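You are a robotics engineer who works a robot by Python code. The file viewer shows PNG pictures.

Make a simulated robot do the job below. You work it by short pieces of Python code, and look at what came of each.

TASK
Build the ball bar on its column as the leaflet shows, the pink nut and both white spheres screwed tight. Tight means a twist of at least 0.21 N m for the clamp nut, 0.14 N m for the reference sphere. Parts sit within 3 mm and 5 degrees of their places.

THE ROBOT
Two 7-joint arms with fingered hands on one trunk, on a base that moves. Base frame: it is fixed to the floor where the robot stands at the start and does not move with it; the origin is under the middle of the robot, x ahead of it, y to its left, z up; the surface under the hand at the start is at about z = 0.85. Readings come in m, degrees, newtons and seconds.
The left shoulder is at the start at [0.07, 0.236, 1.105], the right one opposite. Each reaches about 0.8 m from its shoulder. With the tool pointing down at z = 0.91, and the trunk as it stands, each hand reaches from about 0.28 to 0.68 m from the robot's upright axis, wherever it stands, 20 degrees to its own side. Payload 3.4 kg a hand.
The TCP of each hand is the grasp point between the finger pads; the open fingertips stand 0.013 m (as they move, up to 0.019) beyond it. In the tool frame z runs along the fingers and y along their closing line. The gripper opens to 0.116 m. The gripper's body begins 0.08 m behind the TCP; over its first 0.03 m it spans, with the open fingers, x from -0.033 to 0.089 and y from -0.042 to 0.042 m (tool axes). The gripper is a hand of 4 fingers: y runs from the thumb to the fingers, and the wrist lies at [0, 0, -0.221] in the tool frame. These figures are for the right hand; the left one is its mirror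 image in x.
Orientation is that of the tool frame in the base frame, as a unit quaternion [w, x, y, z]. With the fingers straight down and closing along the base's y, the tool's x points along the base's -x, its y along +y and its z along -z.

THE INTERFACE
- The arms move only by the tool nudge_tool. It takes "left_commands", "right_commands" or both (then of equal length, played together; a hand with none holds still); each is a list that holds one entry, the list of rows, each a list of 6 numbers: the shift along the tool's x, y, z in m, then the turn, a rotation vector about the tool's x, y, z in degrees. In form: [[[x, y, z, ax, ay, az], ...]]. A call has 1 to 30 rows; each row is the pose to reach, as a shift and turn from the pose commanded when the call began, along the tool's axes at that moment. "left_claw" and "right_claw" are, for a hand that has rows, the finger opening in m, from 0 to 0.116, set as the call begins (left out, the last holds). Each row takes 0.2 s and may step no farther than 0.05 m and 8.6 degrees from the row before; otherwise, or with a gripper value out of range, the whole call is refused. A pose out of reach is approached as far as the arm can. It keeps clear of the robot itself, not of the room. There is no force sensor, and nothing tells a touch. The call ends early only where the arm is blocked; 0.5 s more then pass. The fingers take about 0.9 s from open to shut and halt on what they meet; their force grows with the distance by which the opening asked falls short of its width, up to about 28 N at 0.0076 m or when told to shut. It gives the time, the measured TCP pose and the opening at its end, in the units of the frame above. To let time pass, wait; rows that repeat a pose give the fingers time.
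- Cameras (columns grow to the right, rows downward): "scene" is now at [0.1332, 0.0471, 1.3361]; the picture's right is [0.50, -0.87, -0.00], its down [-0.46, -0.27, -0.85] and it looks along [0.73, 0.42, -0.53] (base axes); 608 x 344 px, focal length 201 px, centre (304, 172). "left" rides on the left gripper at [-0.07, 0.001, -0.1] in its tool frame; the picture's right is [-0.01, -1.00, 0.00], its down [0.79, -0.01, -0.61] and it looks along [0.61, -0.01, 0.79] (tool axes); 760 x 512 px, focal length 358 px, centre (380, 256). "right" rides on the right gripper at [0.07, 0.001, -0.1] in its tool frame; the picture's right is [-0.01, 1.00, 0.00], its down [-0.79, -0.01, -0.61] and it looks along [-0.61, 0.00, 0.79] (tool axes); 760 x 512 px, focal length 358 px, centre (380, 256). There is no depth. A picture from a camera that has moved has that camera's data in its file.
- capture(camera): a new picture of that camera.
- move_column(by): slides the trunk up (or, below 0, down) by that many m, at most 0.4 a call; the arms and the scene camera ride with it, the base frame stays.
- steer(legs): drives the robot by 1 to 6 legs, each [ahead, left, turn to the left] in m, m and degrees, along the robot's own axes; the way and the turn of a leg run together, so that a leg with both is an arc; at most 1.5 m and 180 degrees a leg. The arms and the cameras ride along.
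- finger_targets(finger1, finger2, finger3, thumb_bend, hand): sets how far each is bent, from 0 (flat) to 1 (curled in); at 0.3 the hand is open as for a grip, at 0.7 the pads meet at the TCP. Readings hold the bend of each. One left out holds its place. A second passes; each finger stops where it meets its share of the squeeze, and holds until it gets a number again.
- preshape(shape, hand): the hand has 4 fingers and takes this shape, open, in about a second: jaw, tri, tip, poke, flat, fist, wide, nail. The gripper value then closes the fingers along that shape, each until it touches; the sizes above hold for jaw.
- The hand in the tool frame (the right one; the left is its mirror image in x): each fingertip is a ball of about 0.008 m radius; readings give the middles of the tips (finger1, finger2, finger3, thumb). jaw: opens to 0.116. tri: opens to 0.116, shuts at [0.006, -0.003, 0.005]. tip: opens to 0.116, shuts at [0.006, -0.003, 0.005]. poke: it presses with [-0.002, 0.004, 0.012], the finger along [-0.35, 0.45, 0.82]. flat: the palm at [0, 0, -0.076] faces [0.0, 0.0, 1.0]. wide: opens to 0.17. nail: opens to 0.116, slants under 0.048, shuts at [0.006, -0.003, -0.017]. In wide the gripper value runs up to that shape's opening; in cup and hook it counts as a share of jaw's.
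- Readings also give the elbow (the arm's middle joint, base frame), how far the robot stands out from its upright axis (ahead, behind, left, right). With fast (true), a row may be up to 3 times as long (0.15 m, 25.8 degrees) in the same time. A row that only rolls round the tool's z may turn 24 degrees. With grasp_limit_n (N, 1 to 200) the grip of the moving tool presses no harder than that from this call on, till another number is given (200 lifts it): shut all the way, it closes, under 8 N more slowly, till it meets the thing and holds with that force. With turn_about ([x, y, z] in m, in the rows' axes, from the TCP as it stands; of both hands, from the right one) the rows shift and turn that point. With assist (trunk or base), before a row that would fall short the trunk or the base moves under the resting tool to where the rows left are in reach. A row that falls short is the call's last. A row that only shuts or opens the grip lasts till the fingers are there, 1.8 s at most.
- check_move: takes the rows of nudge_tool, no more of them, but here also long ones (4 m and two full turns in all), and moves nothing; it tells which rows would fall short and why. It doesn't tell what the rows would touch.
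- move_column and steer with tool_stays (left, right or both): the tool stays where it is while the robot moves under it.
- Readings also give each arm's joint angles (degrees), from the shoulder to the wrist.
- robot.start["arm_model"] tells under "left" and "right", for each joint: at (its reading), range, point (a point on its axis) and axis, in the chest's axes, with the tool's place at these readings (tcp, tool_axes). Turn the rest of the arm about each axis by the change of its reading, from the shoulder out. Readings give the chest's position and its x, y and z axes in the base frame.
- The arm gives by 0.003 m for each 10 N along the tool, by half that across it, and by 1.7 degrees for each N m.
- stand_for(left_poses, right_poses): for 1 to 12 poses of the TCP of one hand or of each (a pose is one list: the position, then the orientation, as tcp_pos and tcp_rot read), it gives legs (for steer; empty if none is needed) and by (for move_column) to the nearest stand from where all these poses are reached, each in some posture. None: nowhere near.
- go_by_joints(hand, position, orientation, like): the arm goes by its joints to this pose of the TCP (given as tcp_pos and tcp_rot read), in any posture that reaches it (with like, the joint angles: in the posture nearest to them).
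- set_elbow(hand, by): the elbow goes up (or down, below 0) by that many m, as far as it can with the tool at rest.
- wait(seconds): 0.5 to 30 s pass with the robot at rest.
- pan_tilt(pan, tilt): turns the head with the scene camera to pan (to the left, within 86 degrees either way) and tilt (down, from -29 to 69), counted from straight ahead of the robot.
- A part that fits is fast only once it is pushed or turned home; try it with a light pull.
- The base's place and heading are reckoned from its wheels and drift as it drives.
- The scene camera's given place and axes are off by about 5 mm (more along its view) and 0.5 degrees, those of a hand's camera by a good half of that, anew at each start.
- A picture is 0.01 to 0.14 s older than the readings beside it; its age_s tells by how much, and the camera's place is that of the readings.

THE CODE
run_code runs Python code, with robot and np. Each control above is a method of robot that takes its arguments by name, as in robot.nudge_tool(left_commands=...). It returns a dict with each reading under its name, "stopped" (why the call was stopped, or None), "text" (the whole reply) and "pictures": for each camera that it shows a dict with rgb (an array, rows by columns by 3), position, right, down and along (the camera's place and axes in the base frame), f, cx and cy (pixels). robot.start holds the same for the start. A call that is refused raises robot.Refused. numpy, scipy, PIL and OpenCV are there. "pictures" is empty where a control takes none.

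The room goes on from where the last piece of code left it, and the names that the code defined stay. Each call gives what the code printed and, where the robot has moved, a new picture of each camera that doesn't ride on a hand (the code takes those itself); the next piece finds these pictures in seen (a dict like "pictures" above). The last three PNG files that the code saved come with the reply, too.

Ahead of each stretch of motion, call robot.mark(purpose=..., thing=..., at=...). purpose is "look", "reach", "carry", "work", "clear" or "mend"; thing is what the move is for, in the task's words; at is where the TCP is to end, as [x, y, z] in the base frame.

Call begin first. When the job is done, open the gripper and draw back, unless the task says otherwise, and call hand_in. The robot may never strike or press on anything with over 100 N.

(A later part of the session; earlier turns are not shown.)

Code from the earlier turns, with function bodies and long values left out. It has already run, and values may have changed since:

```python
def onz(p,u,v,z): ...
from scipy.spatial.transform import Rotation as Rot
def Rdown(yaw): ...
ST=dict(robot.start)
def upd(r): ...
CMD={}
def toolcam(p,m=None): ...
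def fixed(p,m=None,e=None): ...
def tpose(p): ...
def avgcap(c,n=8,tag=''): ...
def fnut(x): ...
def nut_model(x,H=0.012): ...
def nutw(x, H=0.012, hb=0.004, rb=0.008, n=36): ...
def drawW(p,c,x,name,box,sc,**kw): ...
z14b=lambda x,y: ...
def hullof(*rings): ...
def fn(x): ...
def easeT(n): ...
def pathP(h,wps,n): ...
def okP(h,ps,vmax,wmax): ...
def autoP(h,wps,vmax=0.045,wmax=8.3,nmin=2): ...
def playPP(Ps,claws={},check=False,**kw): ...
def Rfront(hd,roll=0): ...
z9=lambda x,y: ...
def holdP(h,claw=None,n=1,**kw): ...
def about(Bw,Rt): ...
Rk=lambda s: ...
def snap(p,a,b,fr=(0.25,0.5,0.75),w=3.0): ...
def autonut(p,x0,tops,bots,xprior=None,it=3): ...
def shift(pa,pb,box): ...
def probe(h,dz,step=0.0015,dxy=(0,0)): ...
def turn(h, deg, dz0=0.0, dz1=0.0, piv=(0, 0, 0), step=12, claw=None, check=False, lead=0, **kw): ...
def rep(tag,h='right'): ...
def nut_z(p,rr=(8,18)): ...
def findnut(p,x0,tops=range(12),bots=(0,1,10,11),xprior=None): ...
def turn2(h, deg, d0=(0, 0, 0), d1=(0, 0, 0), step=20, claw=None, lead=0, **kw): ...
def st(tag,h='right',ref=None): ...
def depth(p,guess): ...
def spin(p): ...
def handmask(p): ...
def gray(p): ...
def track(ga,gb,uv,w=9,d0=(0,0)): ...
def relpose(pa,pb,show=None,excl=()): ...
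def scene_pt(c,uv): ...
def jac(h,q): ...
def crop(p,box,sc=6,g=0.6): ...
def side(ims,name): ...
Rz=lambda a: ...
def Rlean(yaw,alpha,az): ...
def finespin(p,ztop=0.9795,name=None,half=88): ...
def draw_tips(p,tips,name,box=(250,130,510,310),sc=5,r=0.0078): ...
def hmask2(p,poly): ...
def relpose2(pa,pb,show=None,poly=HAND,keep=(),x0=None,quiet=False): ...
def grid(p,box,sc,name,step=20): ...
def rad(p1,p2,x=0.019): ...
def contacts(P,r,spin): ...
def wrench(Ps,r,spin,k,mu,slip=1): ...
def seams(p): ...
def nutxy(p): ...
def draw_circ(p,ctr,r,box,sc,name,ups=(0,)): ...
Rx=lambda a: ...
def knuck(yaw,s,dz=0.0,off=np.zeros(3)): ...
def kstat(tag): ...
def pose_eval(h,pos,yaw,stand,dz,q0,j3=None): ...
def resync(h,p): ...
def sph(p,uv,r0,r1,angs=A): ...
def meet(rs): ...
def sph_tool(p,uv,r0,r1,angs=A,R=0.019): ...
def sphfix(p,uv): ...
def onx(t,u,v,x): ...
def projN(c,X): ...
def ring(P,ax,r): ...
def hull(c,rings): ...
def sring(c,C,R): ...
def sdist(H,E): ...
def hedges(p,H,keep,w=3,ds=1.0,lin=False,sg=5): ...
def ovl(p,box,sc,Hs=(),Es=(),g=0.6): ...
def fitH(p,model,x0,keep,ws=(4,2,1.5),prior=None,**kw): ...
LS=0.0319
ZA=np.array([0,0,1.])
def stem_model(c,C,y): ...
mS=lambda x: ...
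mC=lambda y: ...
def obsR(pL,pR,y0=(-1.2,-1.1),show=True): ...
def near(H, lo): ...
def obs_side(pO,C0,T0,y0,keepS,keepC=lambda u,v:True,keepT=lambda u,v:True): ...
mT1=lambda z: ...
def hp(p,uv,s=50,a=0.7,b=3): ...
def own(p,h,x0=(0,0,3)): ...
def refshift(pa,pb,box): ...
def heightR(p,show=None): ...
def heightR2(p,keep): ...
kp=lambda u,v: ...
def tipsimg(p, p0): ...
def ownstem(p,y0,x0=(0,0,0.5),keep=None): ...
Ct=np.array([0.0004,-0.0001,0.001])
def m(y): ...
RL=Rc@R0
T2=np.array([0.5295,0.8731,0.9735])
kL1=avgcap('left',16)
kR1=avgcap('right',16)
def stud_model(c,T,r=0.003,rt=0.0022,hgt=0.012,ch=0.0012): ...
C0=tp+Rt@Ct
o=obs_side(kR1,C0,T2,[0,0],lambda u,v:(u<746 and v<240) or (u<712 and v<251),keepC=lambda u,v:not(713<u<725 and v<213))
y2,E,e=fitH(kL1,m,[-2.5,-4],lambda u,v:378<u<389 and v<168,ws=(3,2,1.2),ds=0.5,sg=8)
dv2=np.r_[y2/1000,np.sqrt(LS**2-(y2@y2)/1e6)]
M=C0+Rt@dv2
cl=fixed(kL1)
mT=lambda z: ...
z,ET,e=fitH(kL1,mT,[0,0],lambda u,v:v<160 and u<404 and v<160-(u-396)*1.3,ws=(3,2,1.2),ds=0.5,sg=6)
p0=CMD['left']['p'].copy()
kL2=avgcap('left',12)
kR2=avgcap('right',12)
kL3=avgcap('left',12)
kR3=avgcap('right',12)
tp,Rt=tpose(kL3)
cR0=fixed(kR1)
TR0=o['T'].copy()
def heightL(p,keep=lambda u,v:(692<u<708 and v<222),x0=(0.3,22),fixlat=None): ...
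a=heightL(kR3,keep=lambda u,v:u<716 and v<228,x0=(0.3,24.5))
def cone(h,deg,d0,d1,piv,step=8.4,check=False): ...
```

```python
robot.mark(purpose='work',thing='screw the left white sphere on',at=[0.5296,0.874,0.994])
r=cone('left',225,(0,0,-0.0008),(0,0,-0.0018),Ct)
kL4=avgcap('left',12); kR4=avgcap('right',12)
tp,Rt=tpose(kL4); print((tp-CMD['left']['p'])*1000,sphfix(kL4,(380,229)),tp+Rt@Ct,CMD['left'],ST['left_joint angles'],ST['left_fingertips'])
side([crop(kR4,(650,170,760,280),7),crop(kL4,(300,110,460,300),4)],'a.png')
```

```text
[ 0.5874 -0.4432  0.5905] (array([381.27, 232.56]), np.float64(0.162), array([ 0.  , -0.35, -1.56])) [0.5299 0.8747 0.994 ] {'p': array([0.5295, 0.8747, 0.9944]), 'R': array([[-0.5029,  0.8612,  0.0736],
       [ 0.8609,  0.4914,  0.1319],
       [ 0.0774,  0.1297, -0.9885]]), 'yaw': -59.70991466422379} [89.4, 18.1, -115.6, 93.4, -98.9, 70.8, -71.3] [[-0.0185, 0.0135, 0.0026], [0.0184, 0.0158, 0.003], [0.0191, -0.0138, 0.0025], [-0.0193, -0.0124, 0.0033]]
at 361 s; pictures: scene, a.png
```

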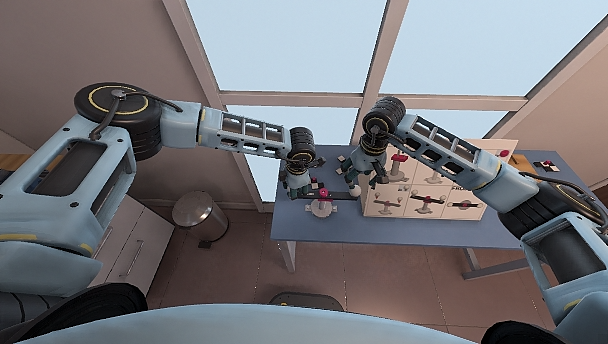

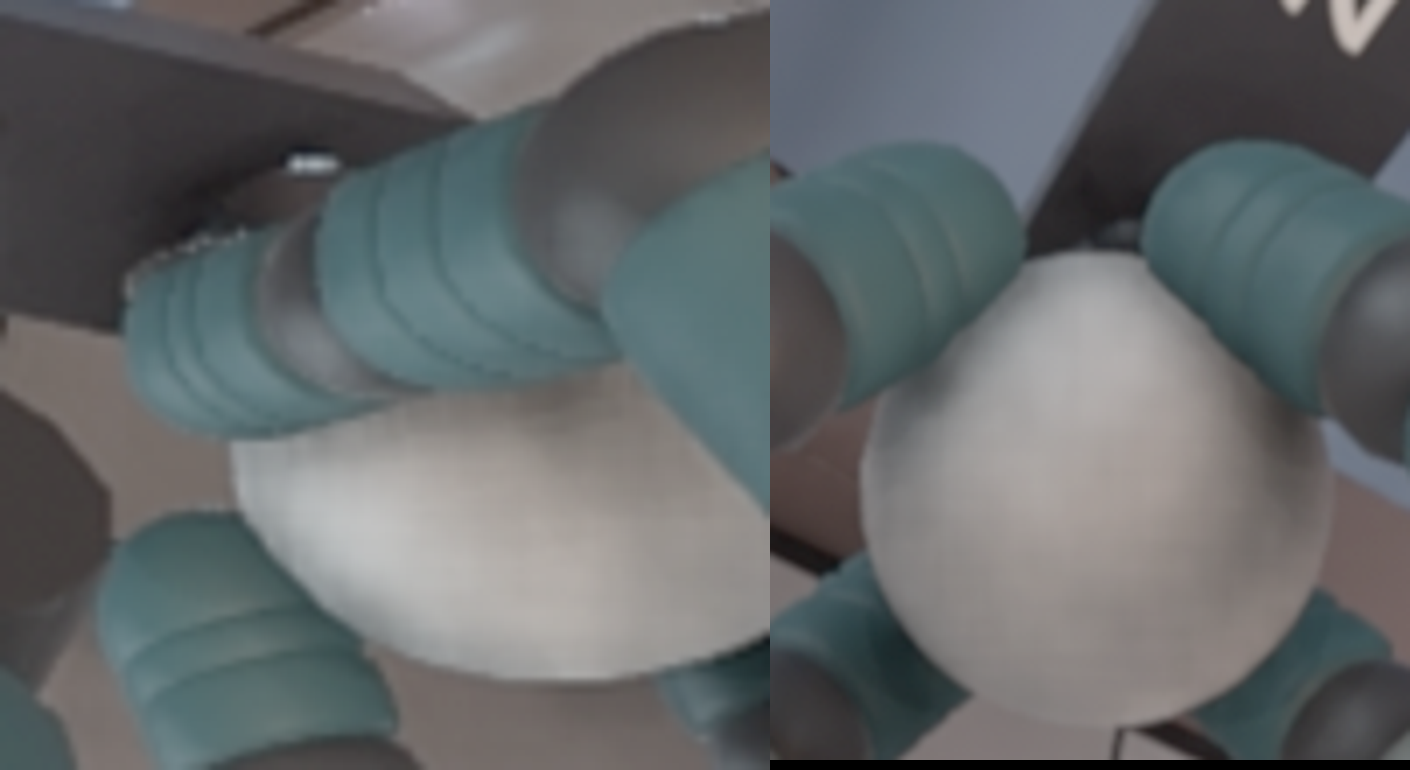

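```python
c=CMD['left']; p0=c['p'].copy(); R0=c['R'].copy(); R1=Rdown(-60); p1=np.array([0.5294,0.8750,0.9978])
dv=Rot.from_matrix(R0.T@R1).as_rotvec()
P=[(p0,R0),(p0+(p1-p0)*0.4,R0@Rot.from_rotvec(dv*0.4).as_matrix()),(p1,R1)]
n=2
while np.abs(np.diff(np.r_[0,easeT(n)])*240).max()>23.5: n+=1
P+=[(p1,Rdown(-60+240*s)) for s in easeT(n)]
r=playPP({'left':P},claws={'left':0.038})
E2n=np.array([0.5297,0.8742,0.9735])
uL1=st('u1 open','left',E2n); own(uL1,'left'); kR5=avgcap('right',16)
kpL=lambda u,v:(u<716 and v<228)
side([heightL(kR5,kpL,(0.3,22.5)),crop(uL1,(230,100,530,357),3)],'a.png')
```

```text
u1 open tcp-ref [ 0.3 -1.9 25.2] tcp-cmd [ 0.6 -2.7  0.9] yaw 180.0 lag -0.09 q [82.5, 25.4, -105.9, 93.6, -98.7, 71.2, 161.1] tips y [0.0268, 0.0267, -0.027, -0.0269] t 365.7
  sphere in tool [ 0.04 -1.15  2.69] res 0.20 room [0.53   0.8734 0.996 ]
  ref shift [-1.93 -0.27] lateral -2.58  centre over stud top 22.19  res 0.90
at 366 s; pictures: scene, a.png
```

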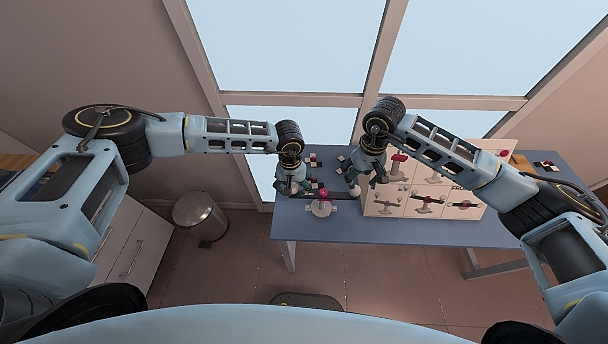

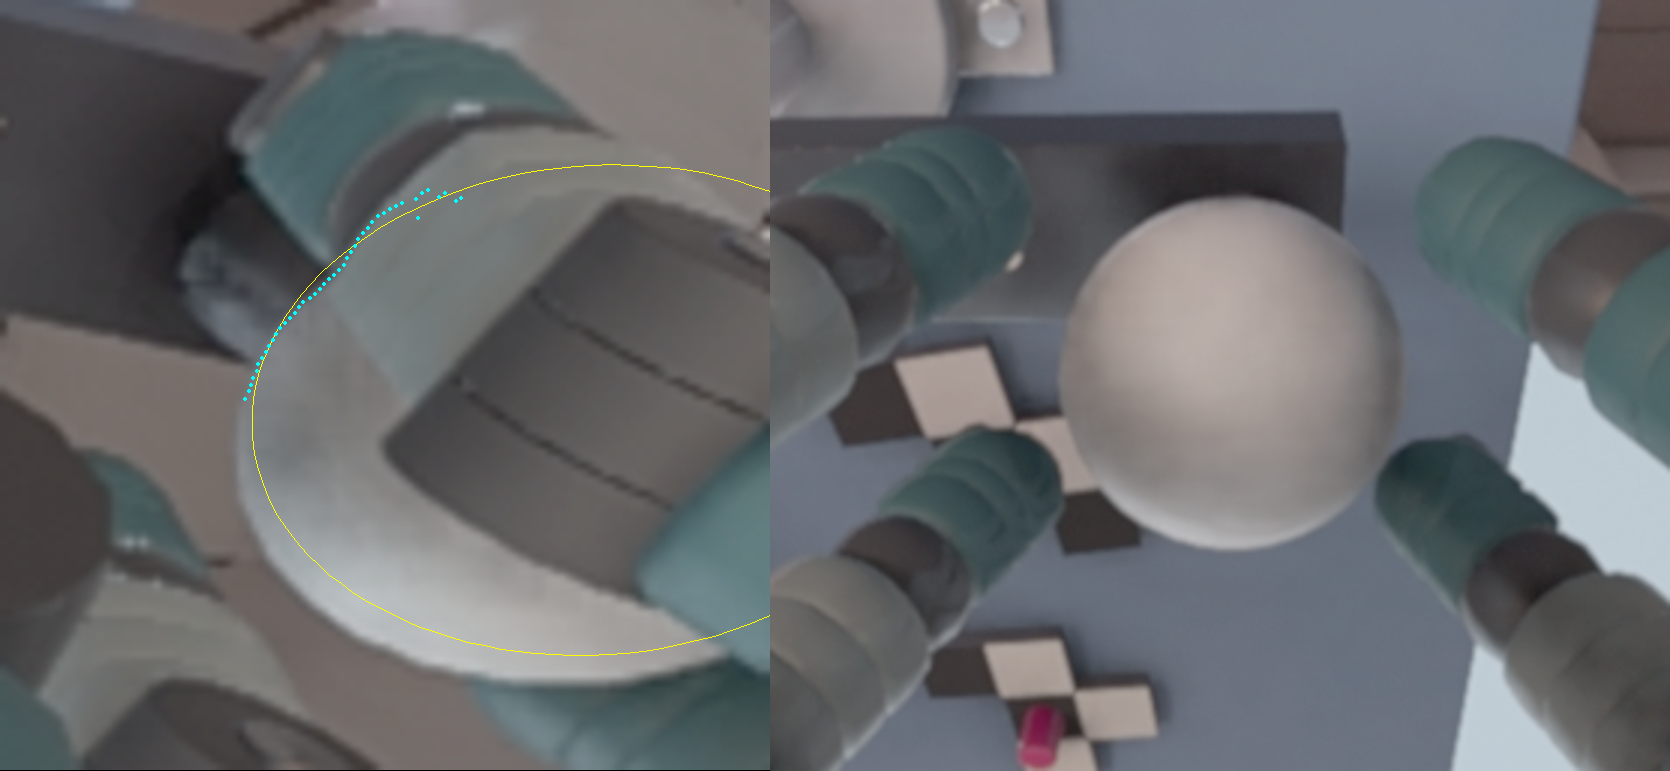

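```python
kpL=lambda u,v:(u<693 and v>215) or (v>235 and u<748)
heightL(kR5,kpL,(0.3,22.5)).save('a.png')
turn('left',328,step=21,check=True)
print(ST["left joints allow a turn about the tool's z of"],ST['right_tcp_pos'])
```

```text
ref shift [-1.93 -0.27] lateral -0.41  centre over stud top 23.17  res 0.10
19 every row is in reach
[330.0, -10.0] [0.5364, 0.6721, 1.0631]
at 366 s; pictures: scene, a.png
```

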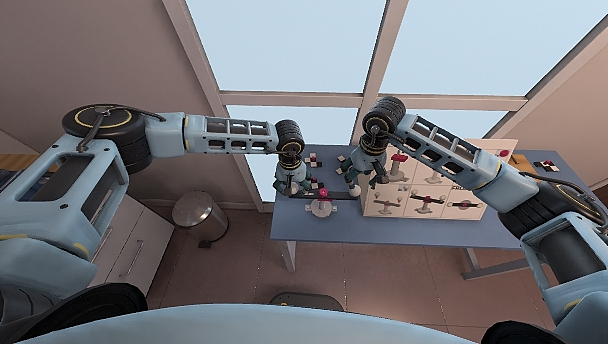

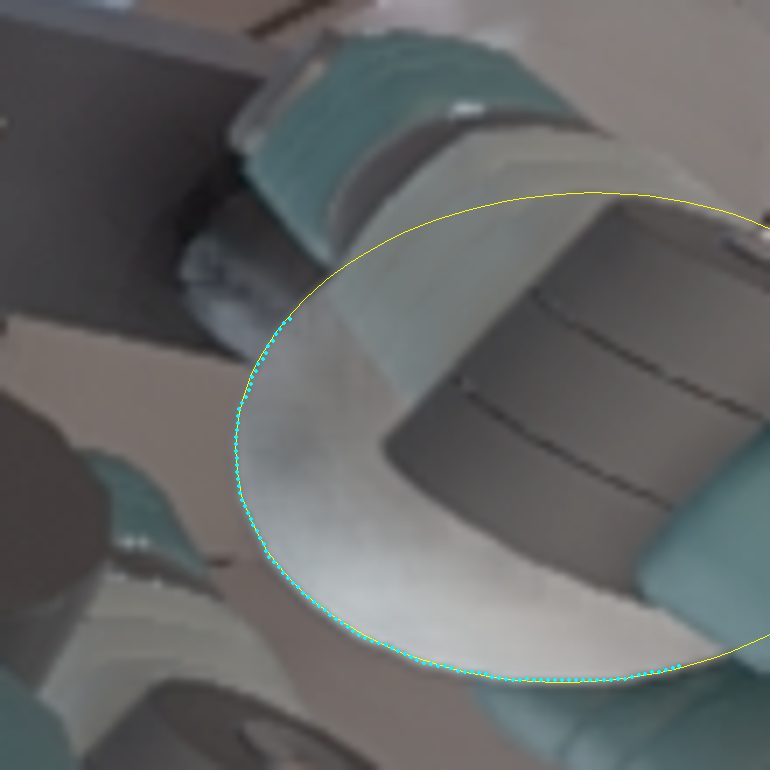

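```python
r=turn2('left',325,d0=(0,0.0008,-0.0008),d1=(0.0002,-0.0005,-0.002),step=21,claw=0.015,lead=4)
uL2=st('u2 end','left',E2n); own(uL2,'left',(0,0,0.5))
r=turn2('left',-325,d0=(0,0,0),d1=(-0.0002,0.0014,0.0012),step=23.5,claw=0.038,lead=2)
uL3=st('u3 open','left',E2n); xo,C=own(uL3,'left'); kR6=avgcap('right',16)
side([heightL(kR6,kpL,(-0.4,22.3)),crop(uL2,(230,100,530,357),3)],'a.png')
```

```text
u2 end tcp-ref [ 0.8 -0.3 21.2] tcp-cmd [ 0.9 -0.6 -1.1] yaw -145.0 lag -0.16 q [87.7, 23.3, -113.4, 92.9, -93.8, 65.7, -163.7] tips y [0.013, 0.0112, -0.0138, -0.0146] t 370.7
  sphere in tool [-0.31 -0.87 -0.1 ] res 0.10 room [0.5297 0.8744 0.9948]
u3 open tcp-ref [-0.5  1.1 24.9] tcp-cmd [-0.2 -0.6  1.4] yaw 180.0 lag -0.04 q [83.5, 25.8, -106.8, 94.3, -97.8, 70.5, 161.1] tips y [0.0276, 0.0268, -0.0269, -0.027] t 375.7
  sphere in tool [0.75 0.67 3.75] res 0.20 room [0.5299 0.8746 0.9947]
  ref shift [-0.18 -0.25] lateral 0.15  centre over stud top 21.54  res 0.09
at 376 s; pictures: scene, a.png
```

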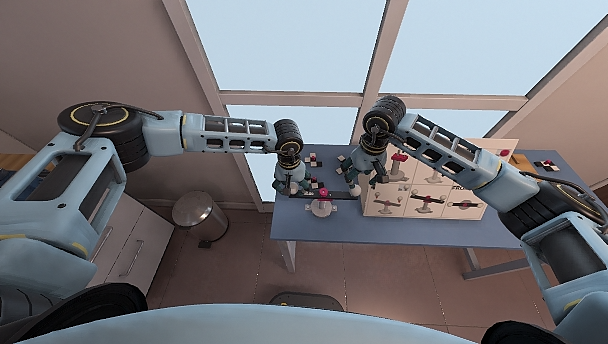

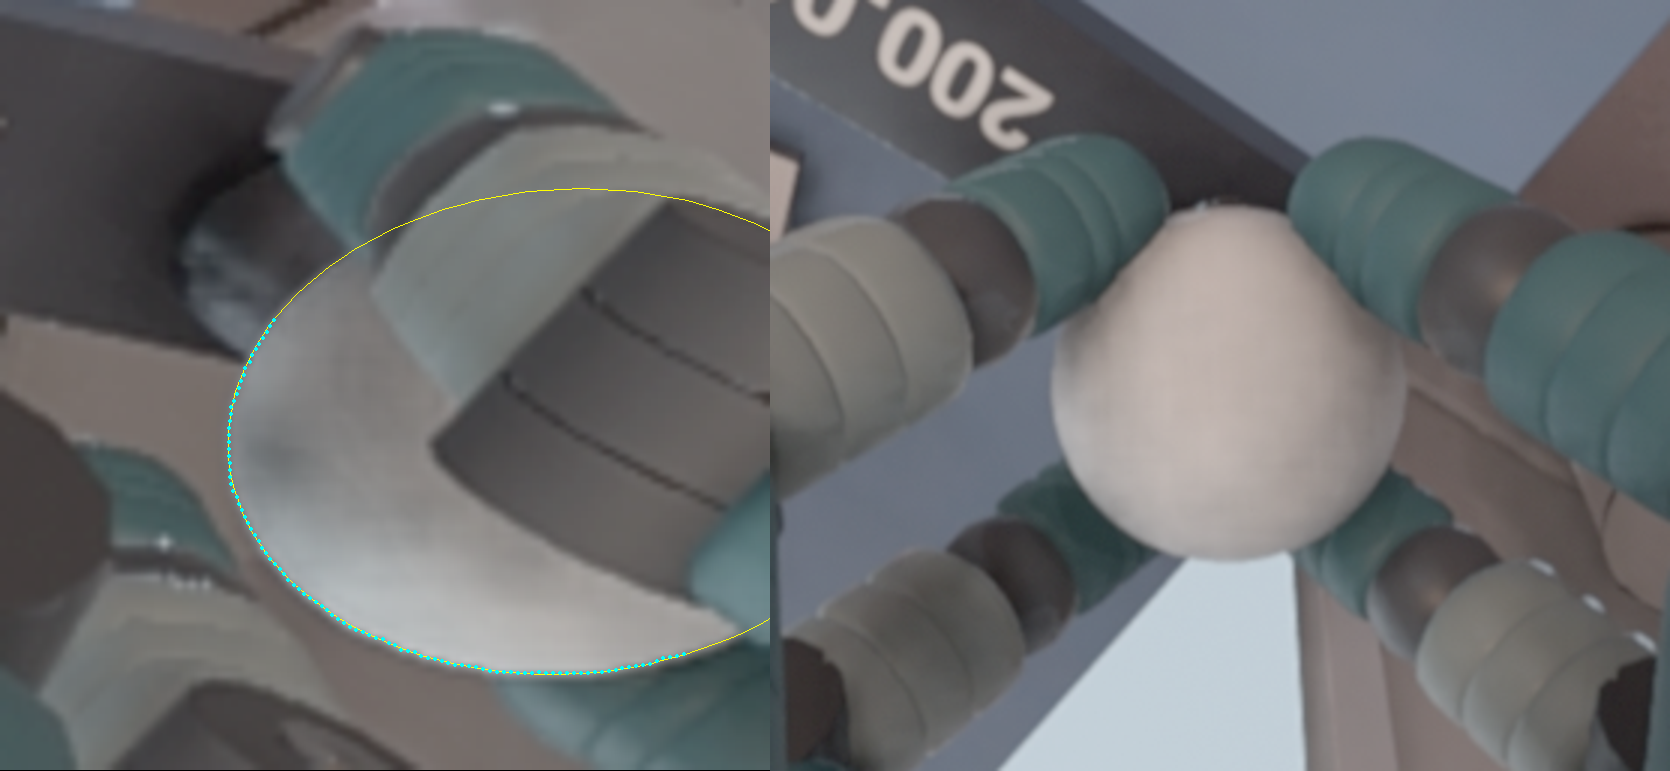

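```python
def heightL(p,keep=lambda u,v:(692<u<708 and v<222),x0=(0.3,22),fixlat=None):
    s=refshift(kR1,p,(590,172,656,204)); c=dict(cR0); c['cx']=c['cx']+s[0]; c['cy']=c['cy']+s[1]
    d0=TR0-c['position']; lat=np.cross(d0,ZA); lat/=np.linalg.norm(lat)
    mS=lambda x:hull(c,[sring(c,TR0+lat*x[0]/1000+ZA*x[1]/1000,0.019)])
    x,E,e=fitH(p,mS,x0,keep,ws=(4,2,1.5),lin=True,sg=8,prior=None if fixlat is None else (lambda y:[(y[0]-fixlat)*10]))
    print('  ref shift',np.round(s,2),'lateral %.2f  centre over stud top %.2f  res %.2f'%(x[0],x[1],e))
    return ovl(p,(650,170,760,280),7,[mS(x)],[E])
heightL(kR3,keep=lambda u,v:u<716 and v<228,x0=(0.3,24.5)); heightL(kR5,kpL,(0,22.5)); a=heightL(kR6,kpL,(0,21.5))
c=cR0; print(onz(c,721.3,188.3,TR0[2]-0.012),onz(c,691.5,222.7,TR0[2]-0.012),TR0)
```

```text
ref shift [-1.21  0.76] lateral 0.27  centre over stud top 22.99  res 0.12
  ref shift [-0.19  0.39] lateral -0.07  centre over stud top 22.18  res 0.10
  ref shift [-0.21  0.25] lateral -0.05  centre over stud top 21.31  res 0.10
[0.5152 0.8865 0.9617] [0.5403 0.8875 0.9617] [0.5287 0.8735 0.9737]
at 376 s; pictures: none, as the robot has not moved
```

```python
r=turn2('left',325,d0=(0.0005,-0.0005,-0.0015),d1=(0.0002,-0.0014,-0.0024),step=21,claw=0.015,lead=4)
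uL4=st('u4 end','left',E2n); own(uL4,'left',(0,0,0.5))
side([crop(uL2,(270,120,490,330),4),crop(uL4,(270,120,490,330),4)],'a.png')
```

```text
u4 end tcp-ref [ 0.8 -1.  19.3] tcp-cmd [ 0.9 -1.3 -1.8] yaw -145.0 lag -0.17 q [88.7, 23.3, -114.3, 93.7, -93.4, 64.9, -163.3] tips y [0.0135, 0.0118, -0.0141, -0.0143] t 380.8
  sphere in tool [ 0.1  -0.65 -0.81] res 0.12 room [0.5302 0.8738 0.9937]
at 381 s; pictures: scene, a.png
```

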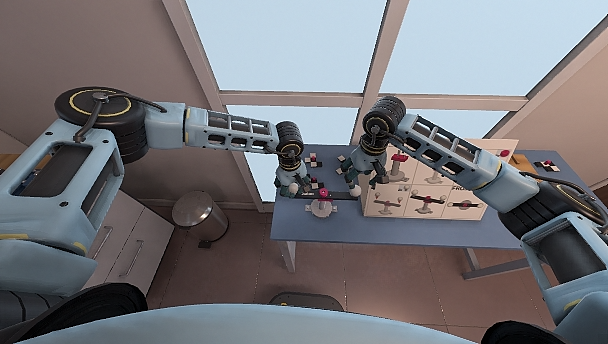

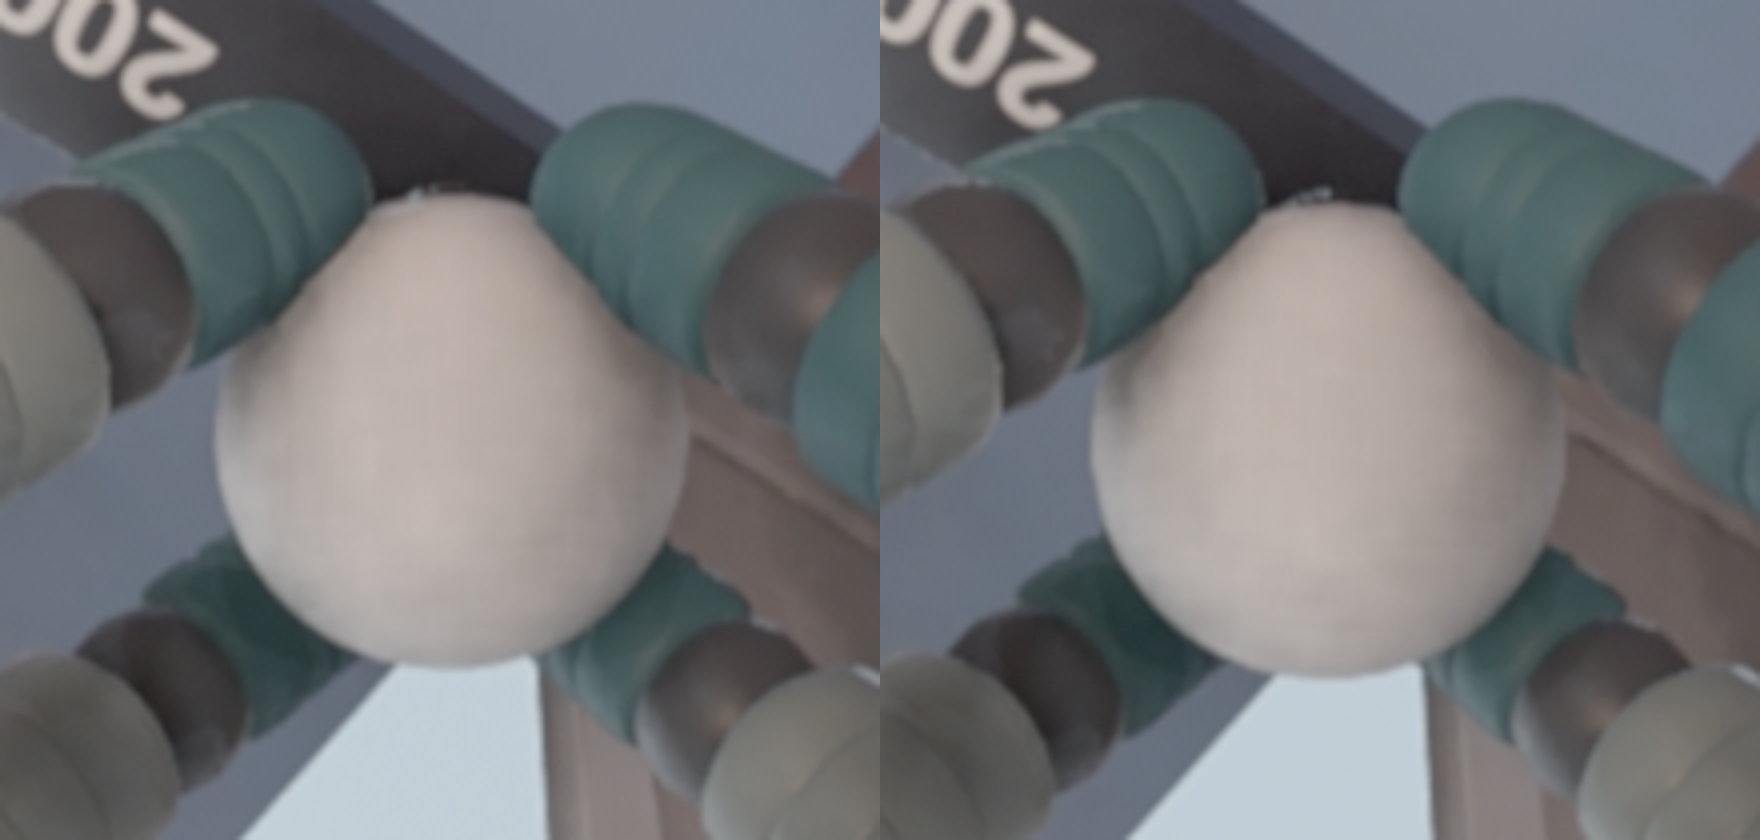

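```python
r=turn2('left',-325,d0=(0,0,0),d1=(-0.0002,0.0012,0.0016),step=23.5,claw=0.038,lead=2)
uL5=st('u5 open','left',E2n); xo,C=own(uL5,'left'); kR7=avgcap('right',16)
heightL(kR7,kpL,(0,20.4)).save('a.png')
```

```text
u5 open tcp-ref [ 0.7 -0.2 23.5] tcp-cmd [ 1.  -1.7  0.8] yaw 180.0 lag -0.05 q [82.3, 25.7, -105.9, 93.7, -98.9, 71.0, 160.9] tips y [0.0269, 0.0268, -0.0273, -0.0269] t 385.8
  sphere in tool [-0.21 -0.03  3.43] res 0.10 room [0.5302 0.874  0.9935]
  ref shift [-0.29  0.42] lateral -0.10  centre over stud top 20.41  res 0.10
at 386 s; pictures: scene, a.png
```

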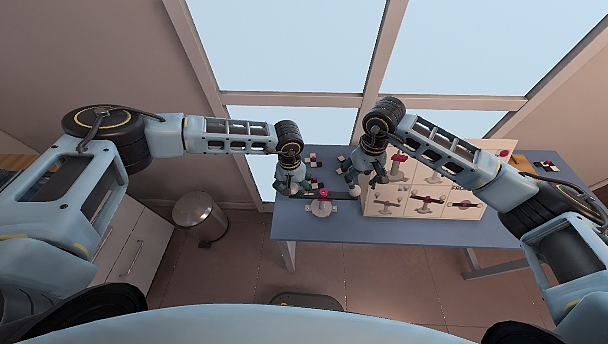

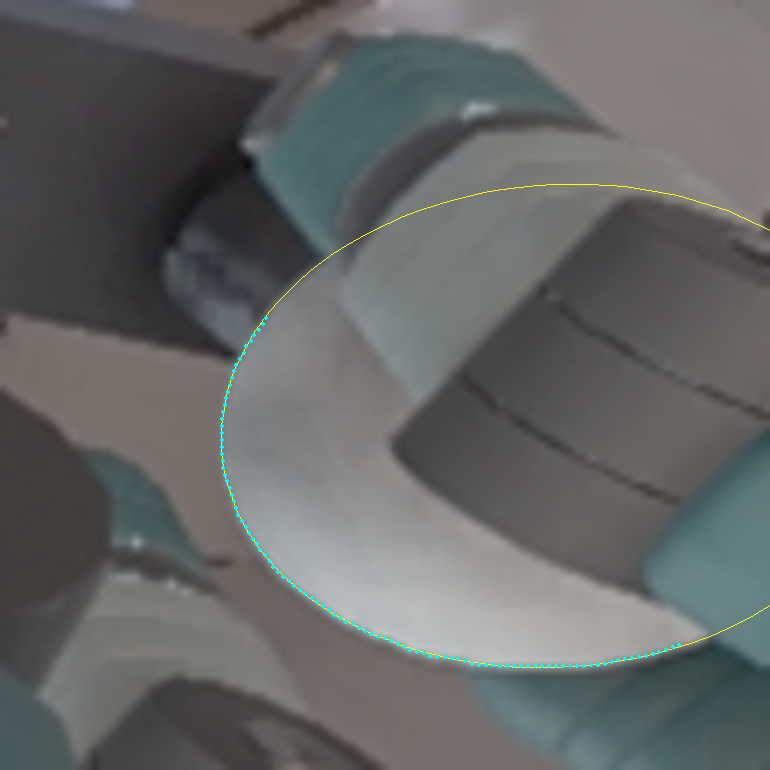

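```python
r=turn2('left',195,d0=(-0.0002,-0.0002,-0.0012),d1=(0,-0.0008,-0.0018),step=15,claw=0.011,lead=6,grasp_limit_n=24)
uL6=st('u6','left',E2n); own(uL6,'left',(0,0,0)); kR8=avgcap('right',16)
side([heightL(kR8,lambda u,v:u<712 and v<222,(0,19.9),fixlat=0.0),crop(uL6,(270,120,490,313),4)],'a.png')
```

```text
u6 tcp-ref [-0.7 -0.4 18.8] tcp-cmd [-0.4 -1.1 -2.1] yaw -15.0 lag -0.21 q [87.3, 23.7, -112.7, 93.5, -94.8, 66.2, -33.3] tips y [0.0134, 0.012, -0.0135, -0.0129] t 390.8
  sphere in tool [ 0.4   0.16 -0.72] res 0.30 room [0.5287 0.874  0.993 ]
  ref shift [-1.01  0.14] lateral 0.00  centre over stud top 20.11  res 0.08
at 391 s; pictures: scene, a.png
```

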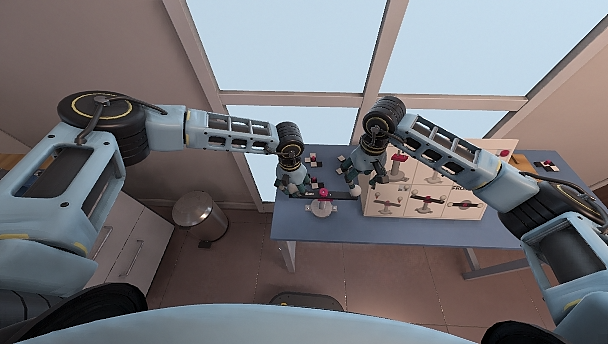

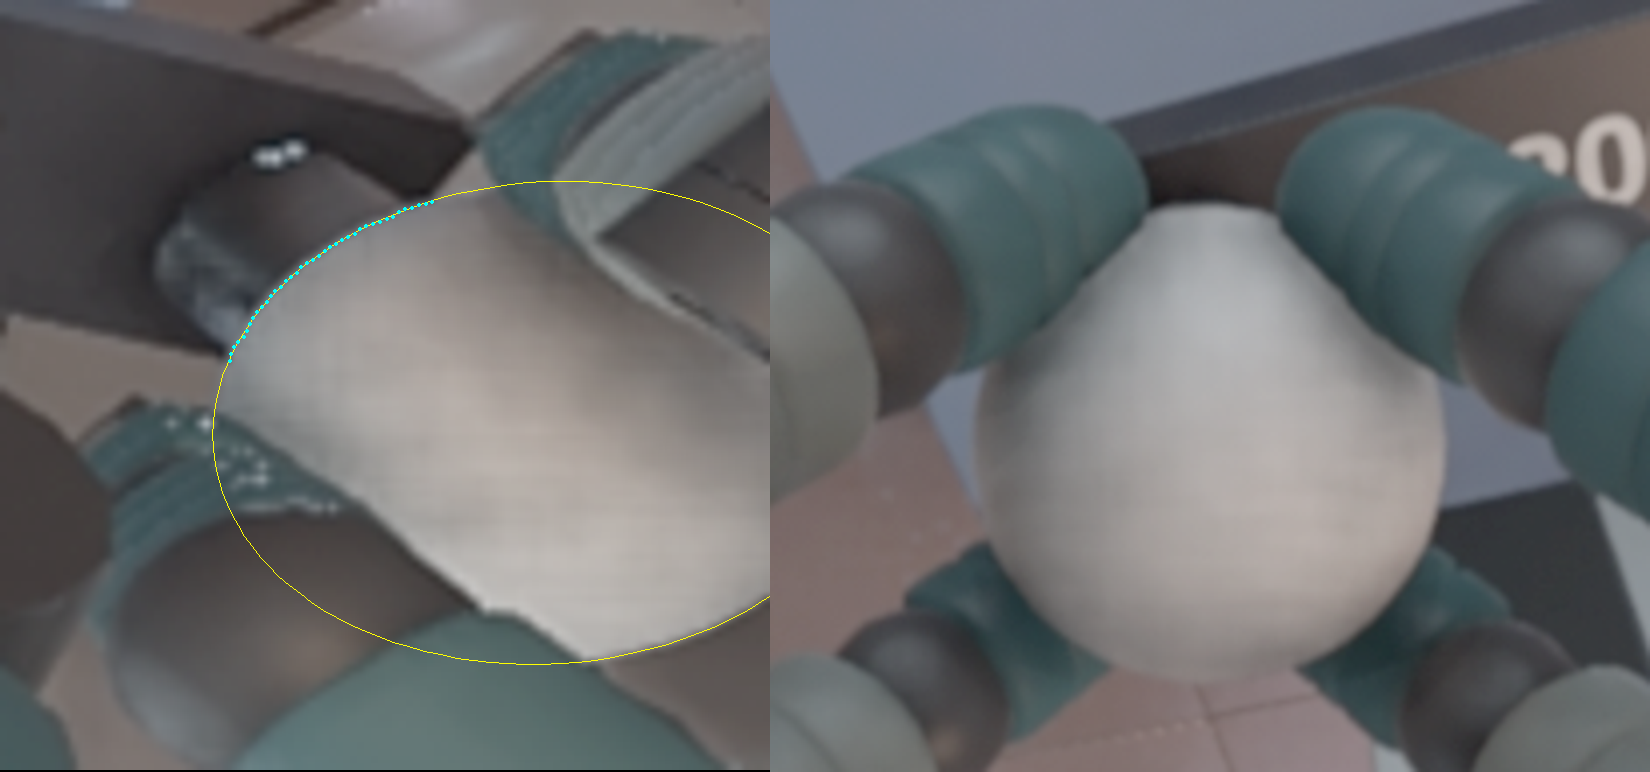

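```python
r=turn2('left',130,d1=(0.0,0.0,-0.0006),step=15)
uL7=st('u7','left',E2n); own(uL7,'left',(0,0,-1)); kR9=avgcap('right',16)
side([crop(uL4,(270,120,490,330),4),crop(uL7,(270,120,490,330),4)],'a.png')
```

```text
u7 tcp-ref [-0.4 -0.5 18.8] tcp-cmd [-0.1 -1.2 -1.5] yaw -145.0 lag -0.20 q [88.0, 23.3, -113.9, 93.4, -93.8, 65.3, -163.4] tips y [0.0128, 0.012, -0.0131, -0.0129] t 393.7
  sphere in tool [ 0.25 -0.21 -1.13] res 0.10 room [0.5294 0.874  0.9934]
at 394 s; pictures: scene, a.png
```

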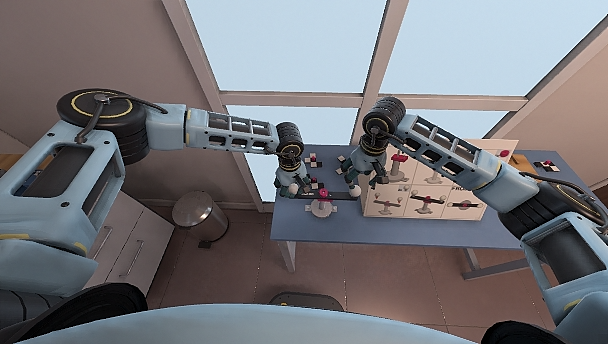

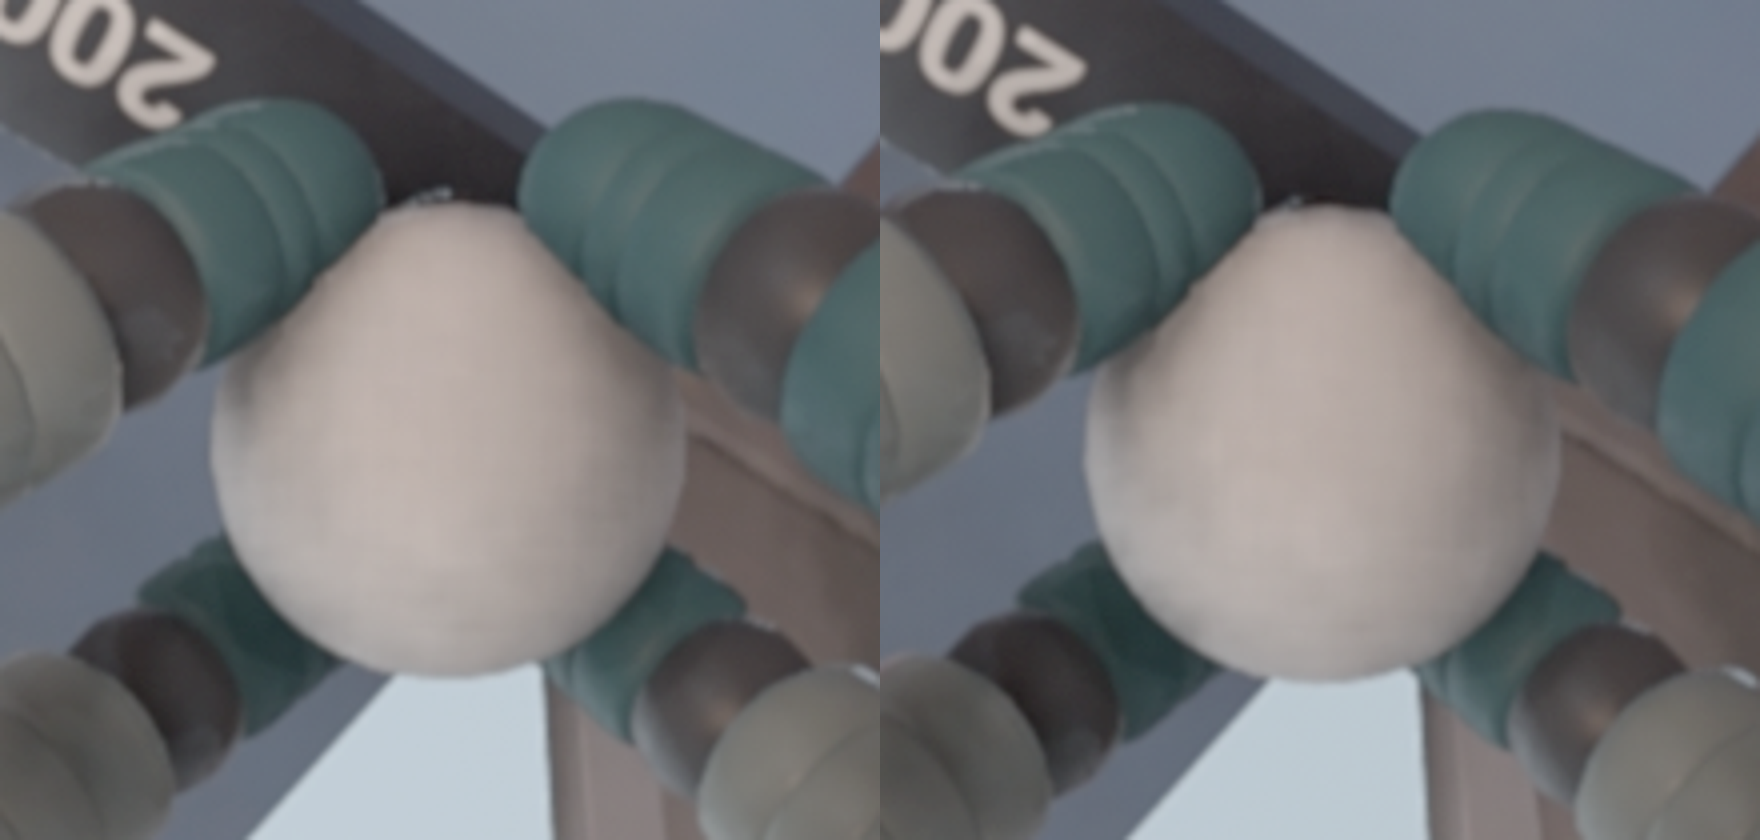

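```python
r=turn2('left',-325,d0=(0,0,0),d1=(0.0,0.0010,0.0016),step=23.5,claw=0.038,lead=2)
uL8=st('u8 open','left',E2n); xo,C=own(uL8,'left'); kR10=avgcap('right',16)
side([heightL(kR10,kpL,(0,19.5)),crop(uL8,(0,150,130,300),5)],'a.png')
```

```text
u8 open tcp-ref [-0.3  0.1 22.6] tcp-cmd [-0.  -1.6  0.7] yaw 180.0 lag -0.02 q [83.0, 25.4, -107.1, 93.5, -98.2, 70.2, 160.9] tips y [0.0268, 0.0271, -0.0269, -0.027] t 398.7
  sphere in tool [-0.04  0.61  3.73] res 0.10 room [0.5293 0.8737 0.9923]
  ref shift [-0.02  0.5 ] lateral -0.10  centre over stud top 19.54  res 0.10
at 399 s; pictures: scene, a.png
```

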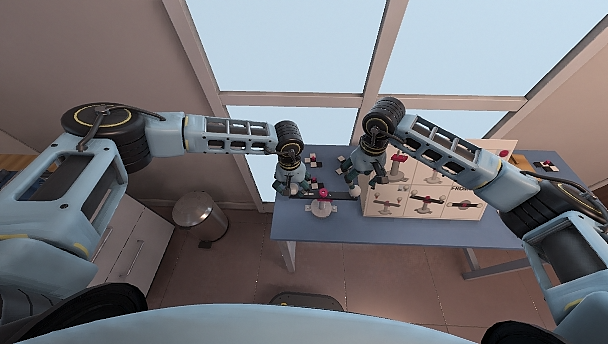

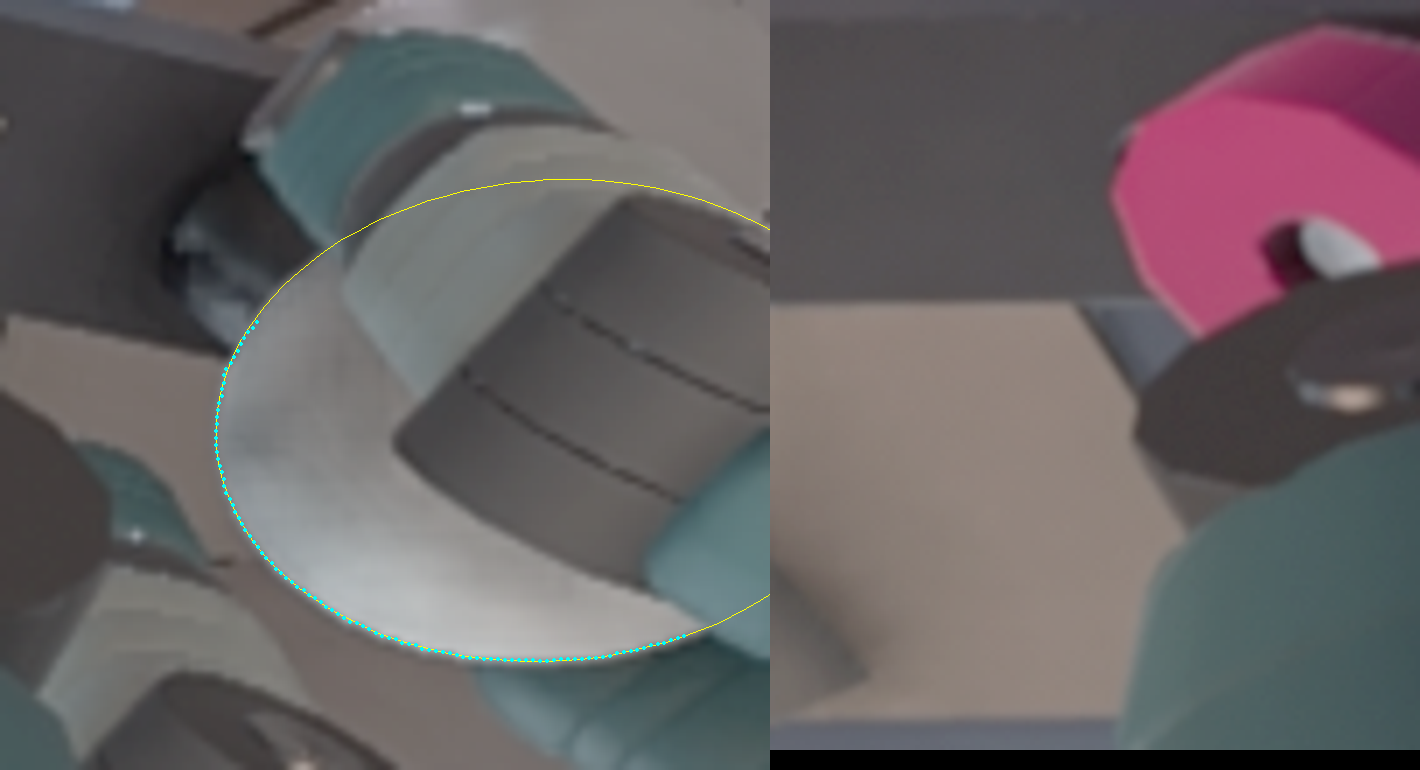

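```python
r=turn2('left',105,d0=(0.0,-0.0005,-0.0012),d1=(0,-0.0008,-0.0016),step=14,claw=0.011,lead=6)
uL9=st('u9','left',E2n); own(uL9,'left',(0,0,-0.5))
side([crop(uL7,(270,120,490,330),4),crop(uL9,(270,120,490,330),4)],'a.png')
```

```text
u9 tcp-ref [ 0.5 -0.4 18.3] tcp-cmd [ 0.8 -1.3 -2. ] yaw 75.0 lag 0.01 q [84.6, 24.4, -110.1, 92.9, -96.6, 67.7, 56.2] tips y [0.013, 0.0118, -0.0117, -0.0121] t 402.6
  sphere in tool [ 0.18  0.06 -1.19] res 0.09 room [0.5301 0.8737 0.993 ]
at 403 s; pictures: scene, a.png
```

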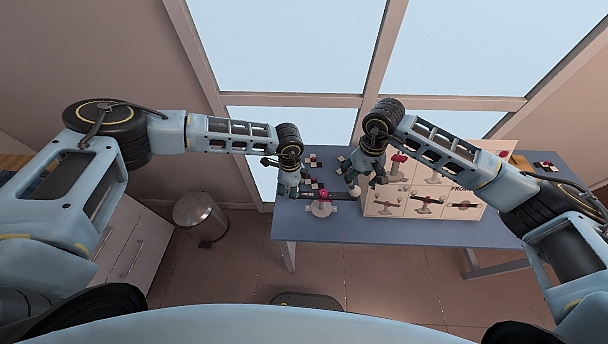

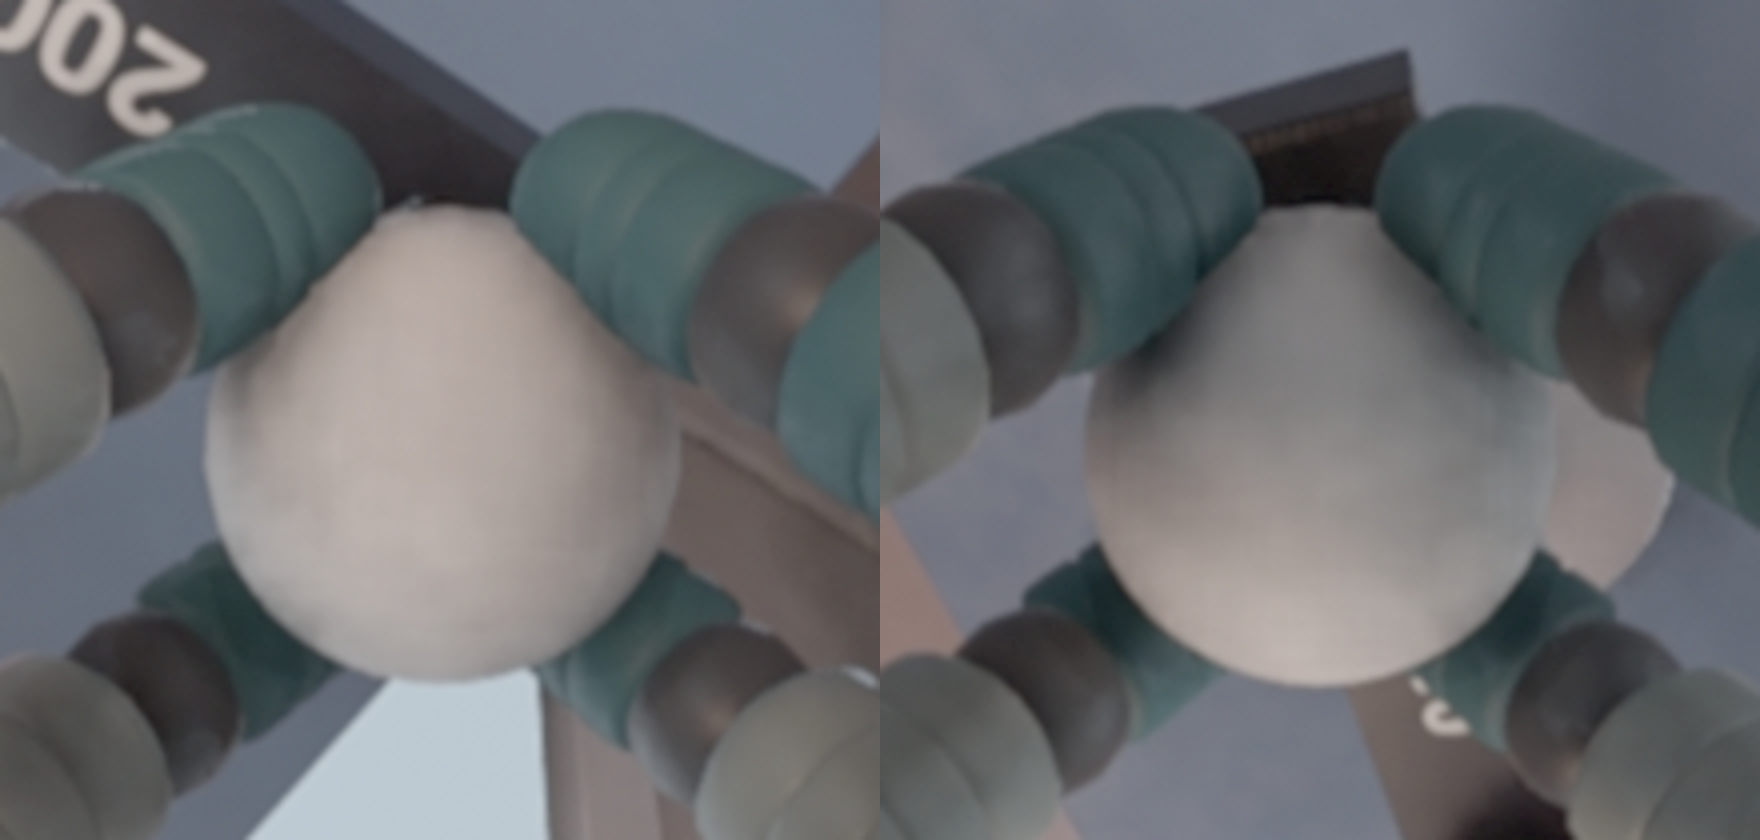

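```python
r=turn2('left',90,d1=(0.0,0.0,0.0),step=14)
uL10=st('u10','left',E2n); own(uL10,'left',(0,0,-2)); kR11=avgcap('right',16)
side([heightL(kR11,lambda u,v:u<712 and v<222,(0,19.3),fixlat=0.0),crop(uL10,(270,120,490,313),4)],'a.png')
```

```text
u10 tcp-ref [-0.1 -0.4 18. ] tcp-cmd [ 0.2 -1.3 -2.3] yaw -15.0 lag -0.34 q [86.9, 23.7, -112.5, 93.2, -94.6, 66.4, -33.7] tips y [0.013, 0.0118, -0.0117, -0.0121] t 404.9
  sphere in tool [ 0.1   0.18 -1.39] res 0.23 room [0.5296 0.874  0.9929]
  ref shift [-0.37  0.01] lateral 0.00  centre over stud top 19.27  res 0.00
at 405 s; pictures: scene, a.png
```

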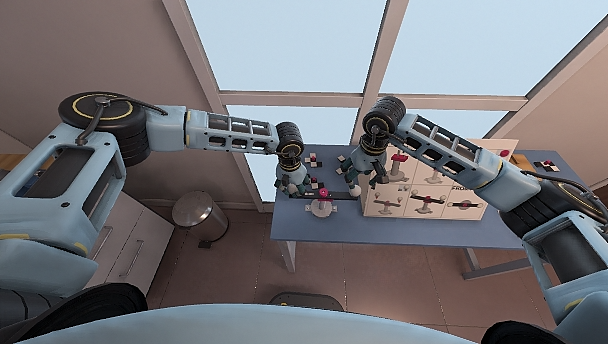

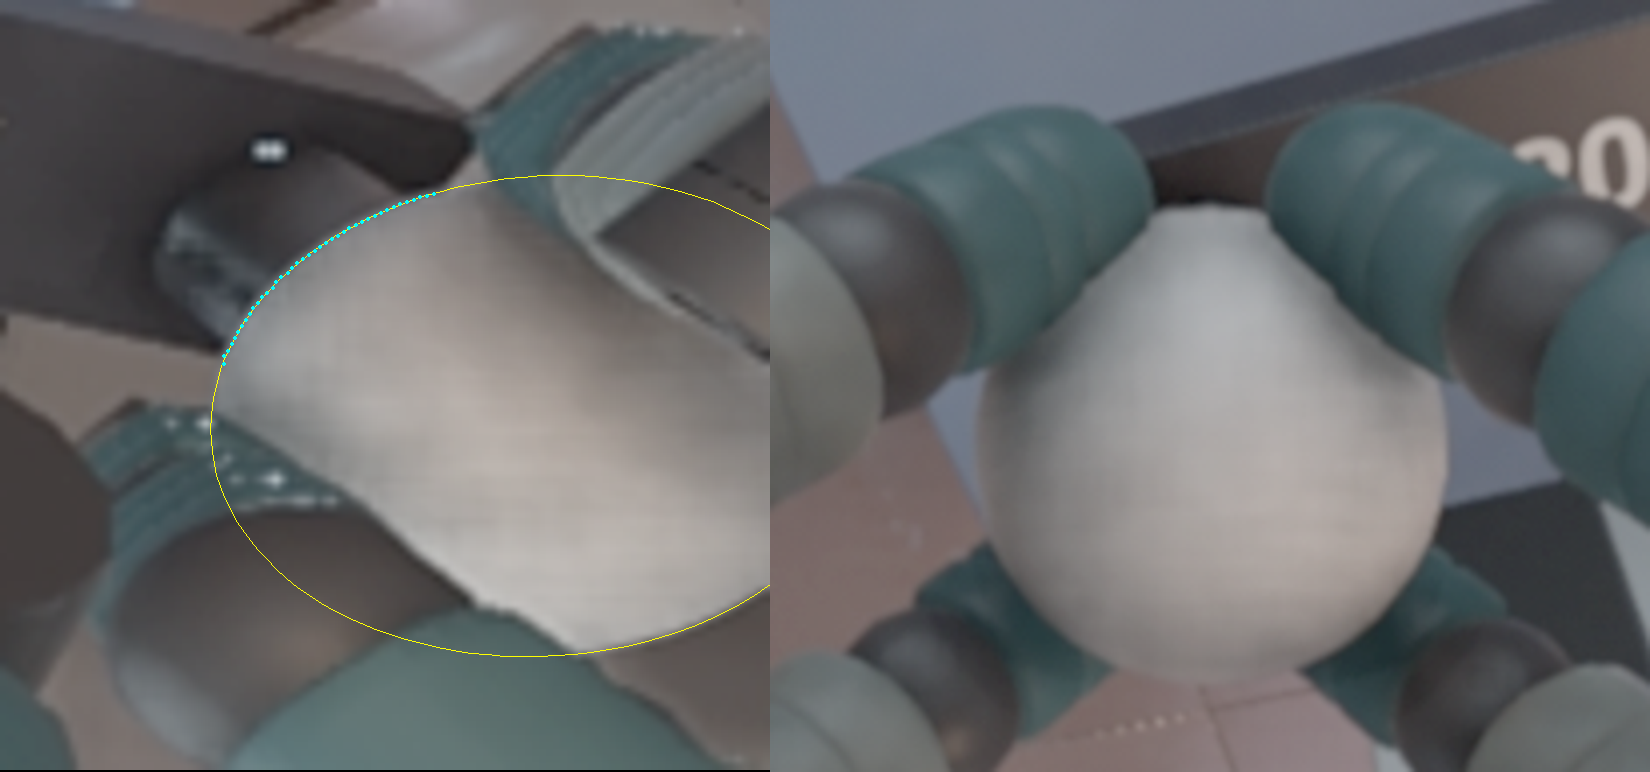

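```python
r=turn2('left',125,d1=(0.0,0.0,-0.0002),step=14)
uL11=st('u11','left',E2n); own(uL11,'left',(0,0,-2.5))
side([crop(uL7,(270,120,490,330),4),crop(uL11,(270,120,490,330),4)],'a.png')
```

```text
u11 tcp-ref [ 2.9 -6.2 21.1] tcp-cmd [ 3.2 -7.1  1. ] yaw -140.0 lag -0.02 q [88.5, 23.3, -113.8, 93.4, -93.3, 64.9, -158.3] tips y [0.0124, 0.01, -0.0185, 0.0012] t 408.0
  sphere in tool [-1.8  -0.55 -1.31] res 0.90 room [0.5309 0.8672 0.996 ]
at 408 s; pictures: scene, a.png
```

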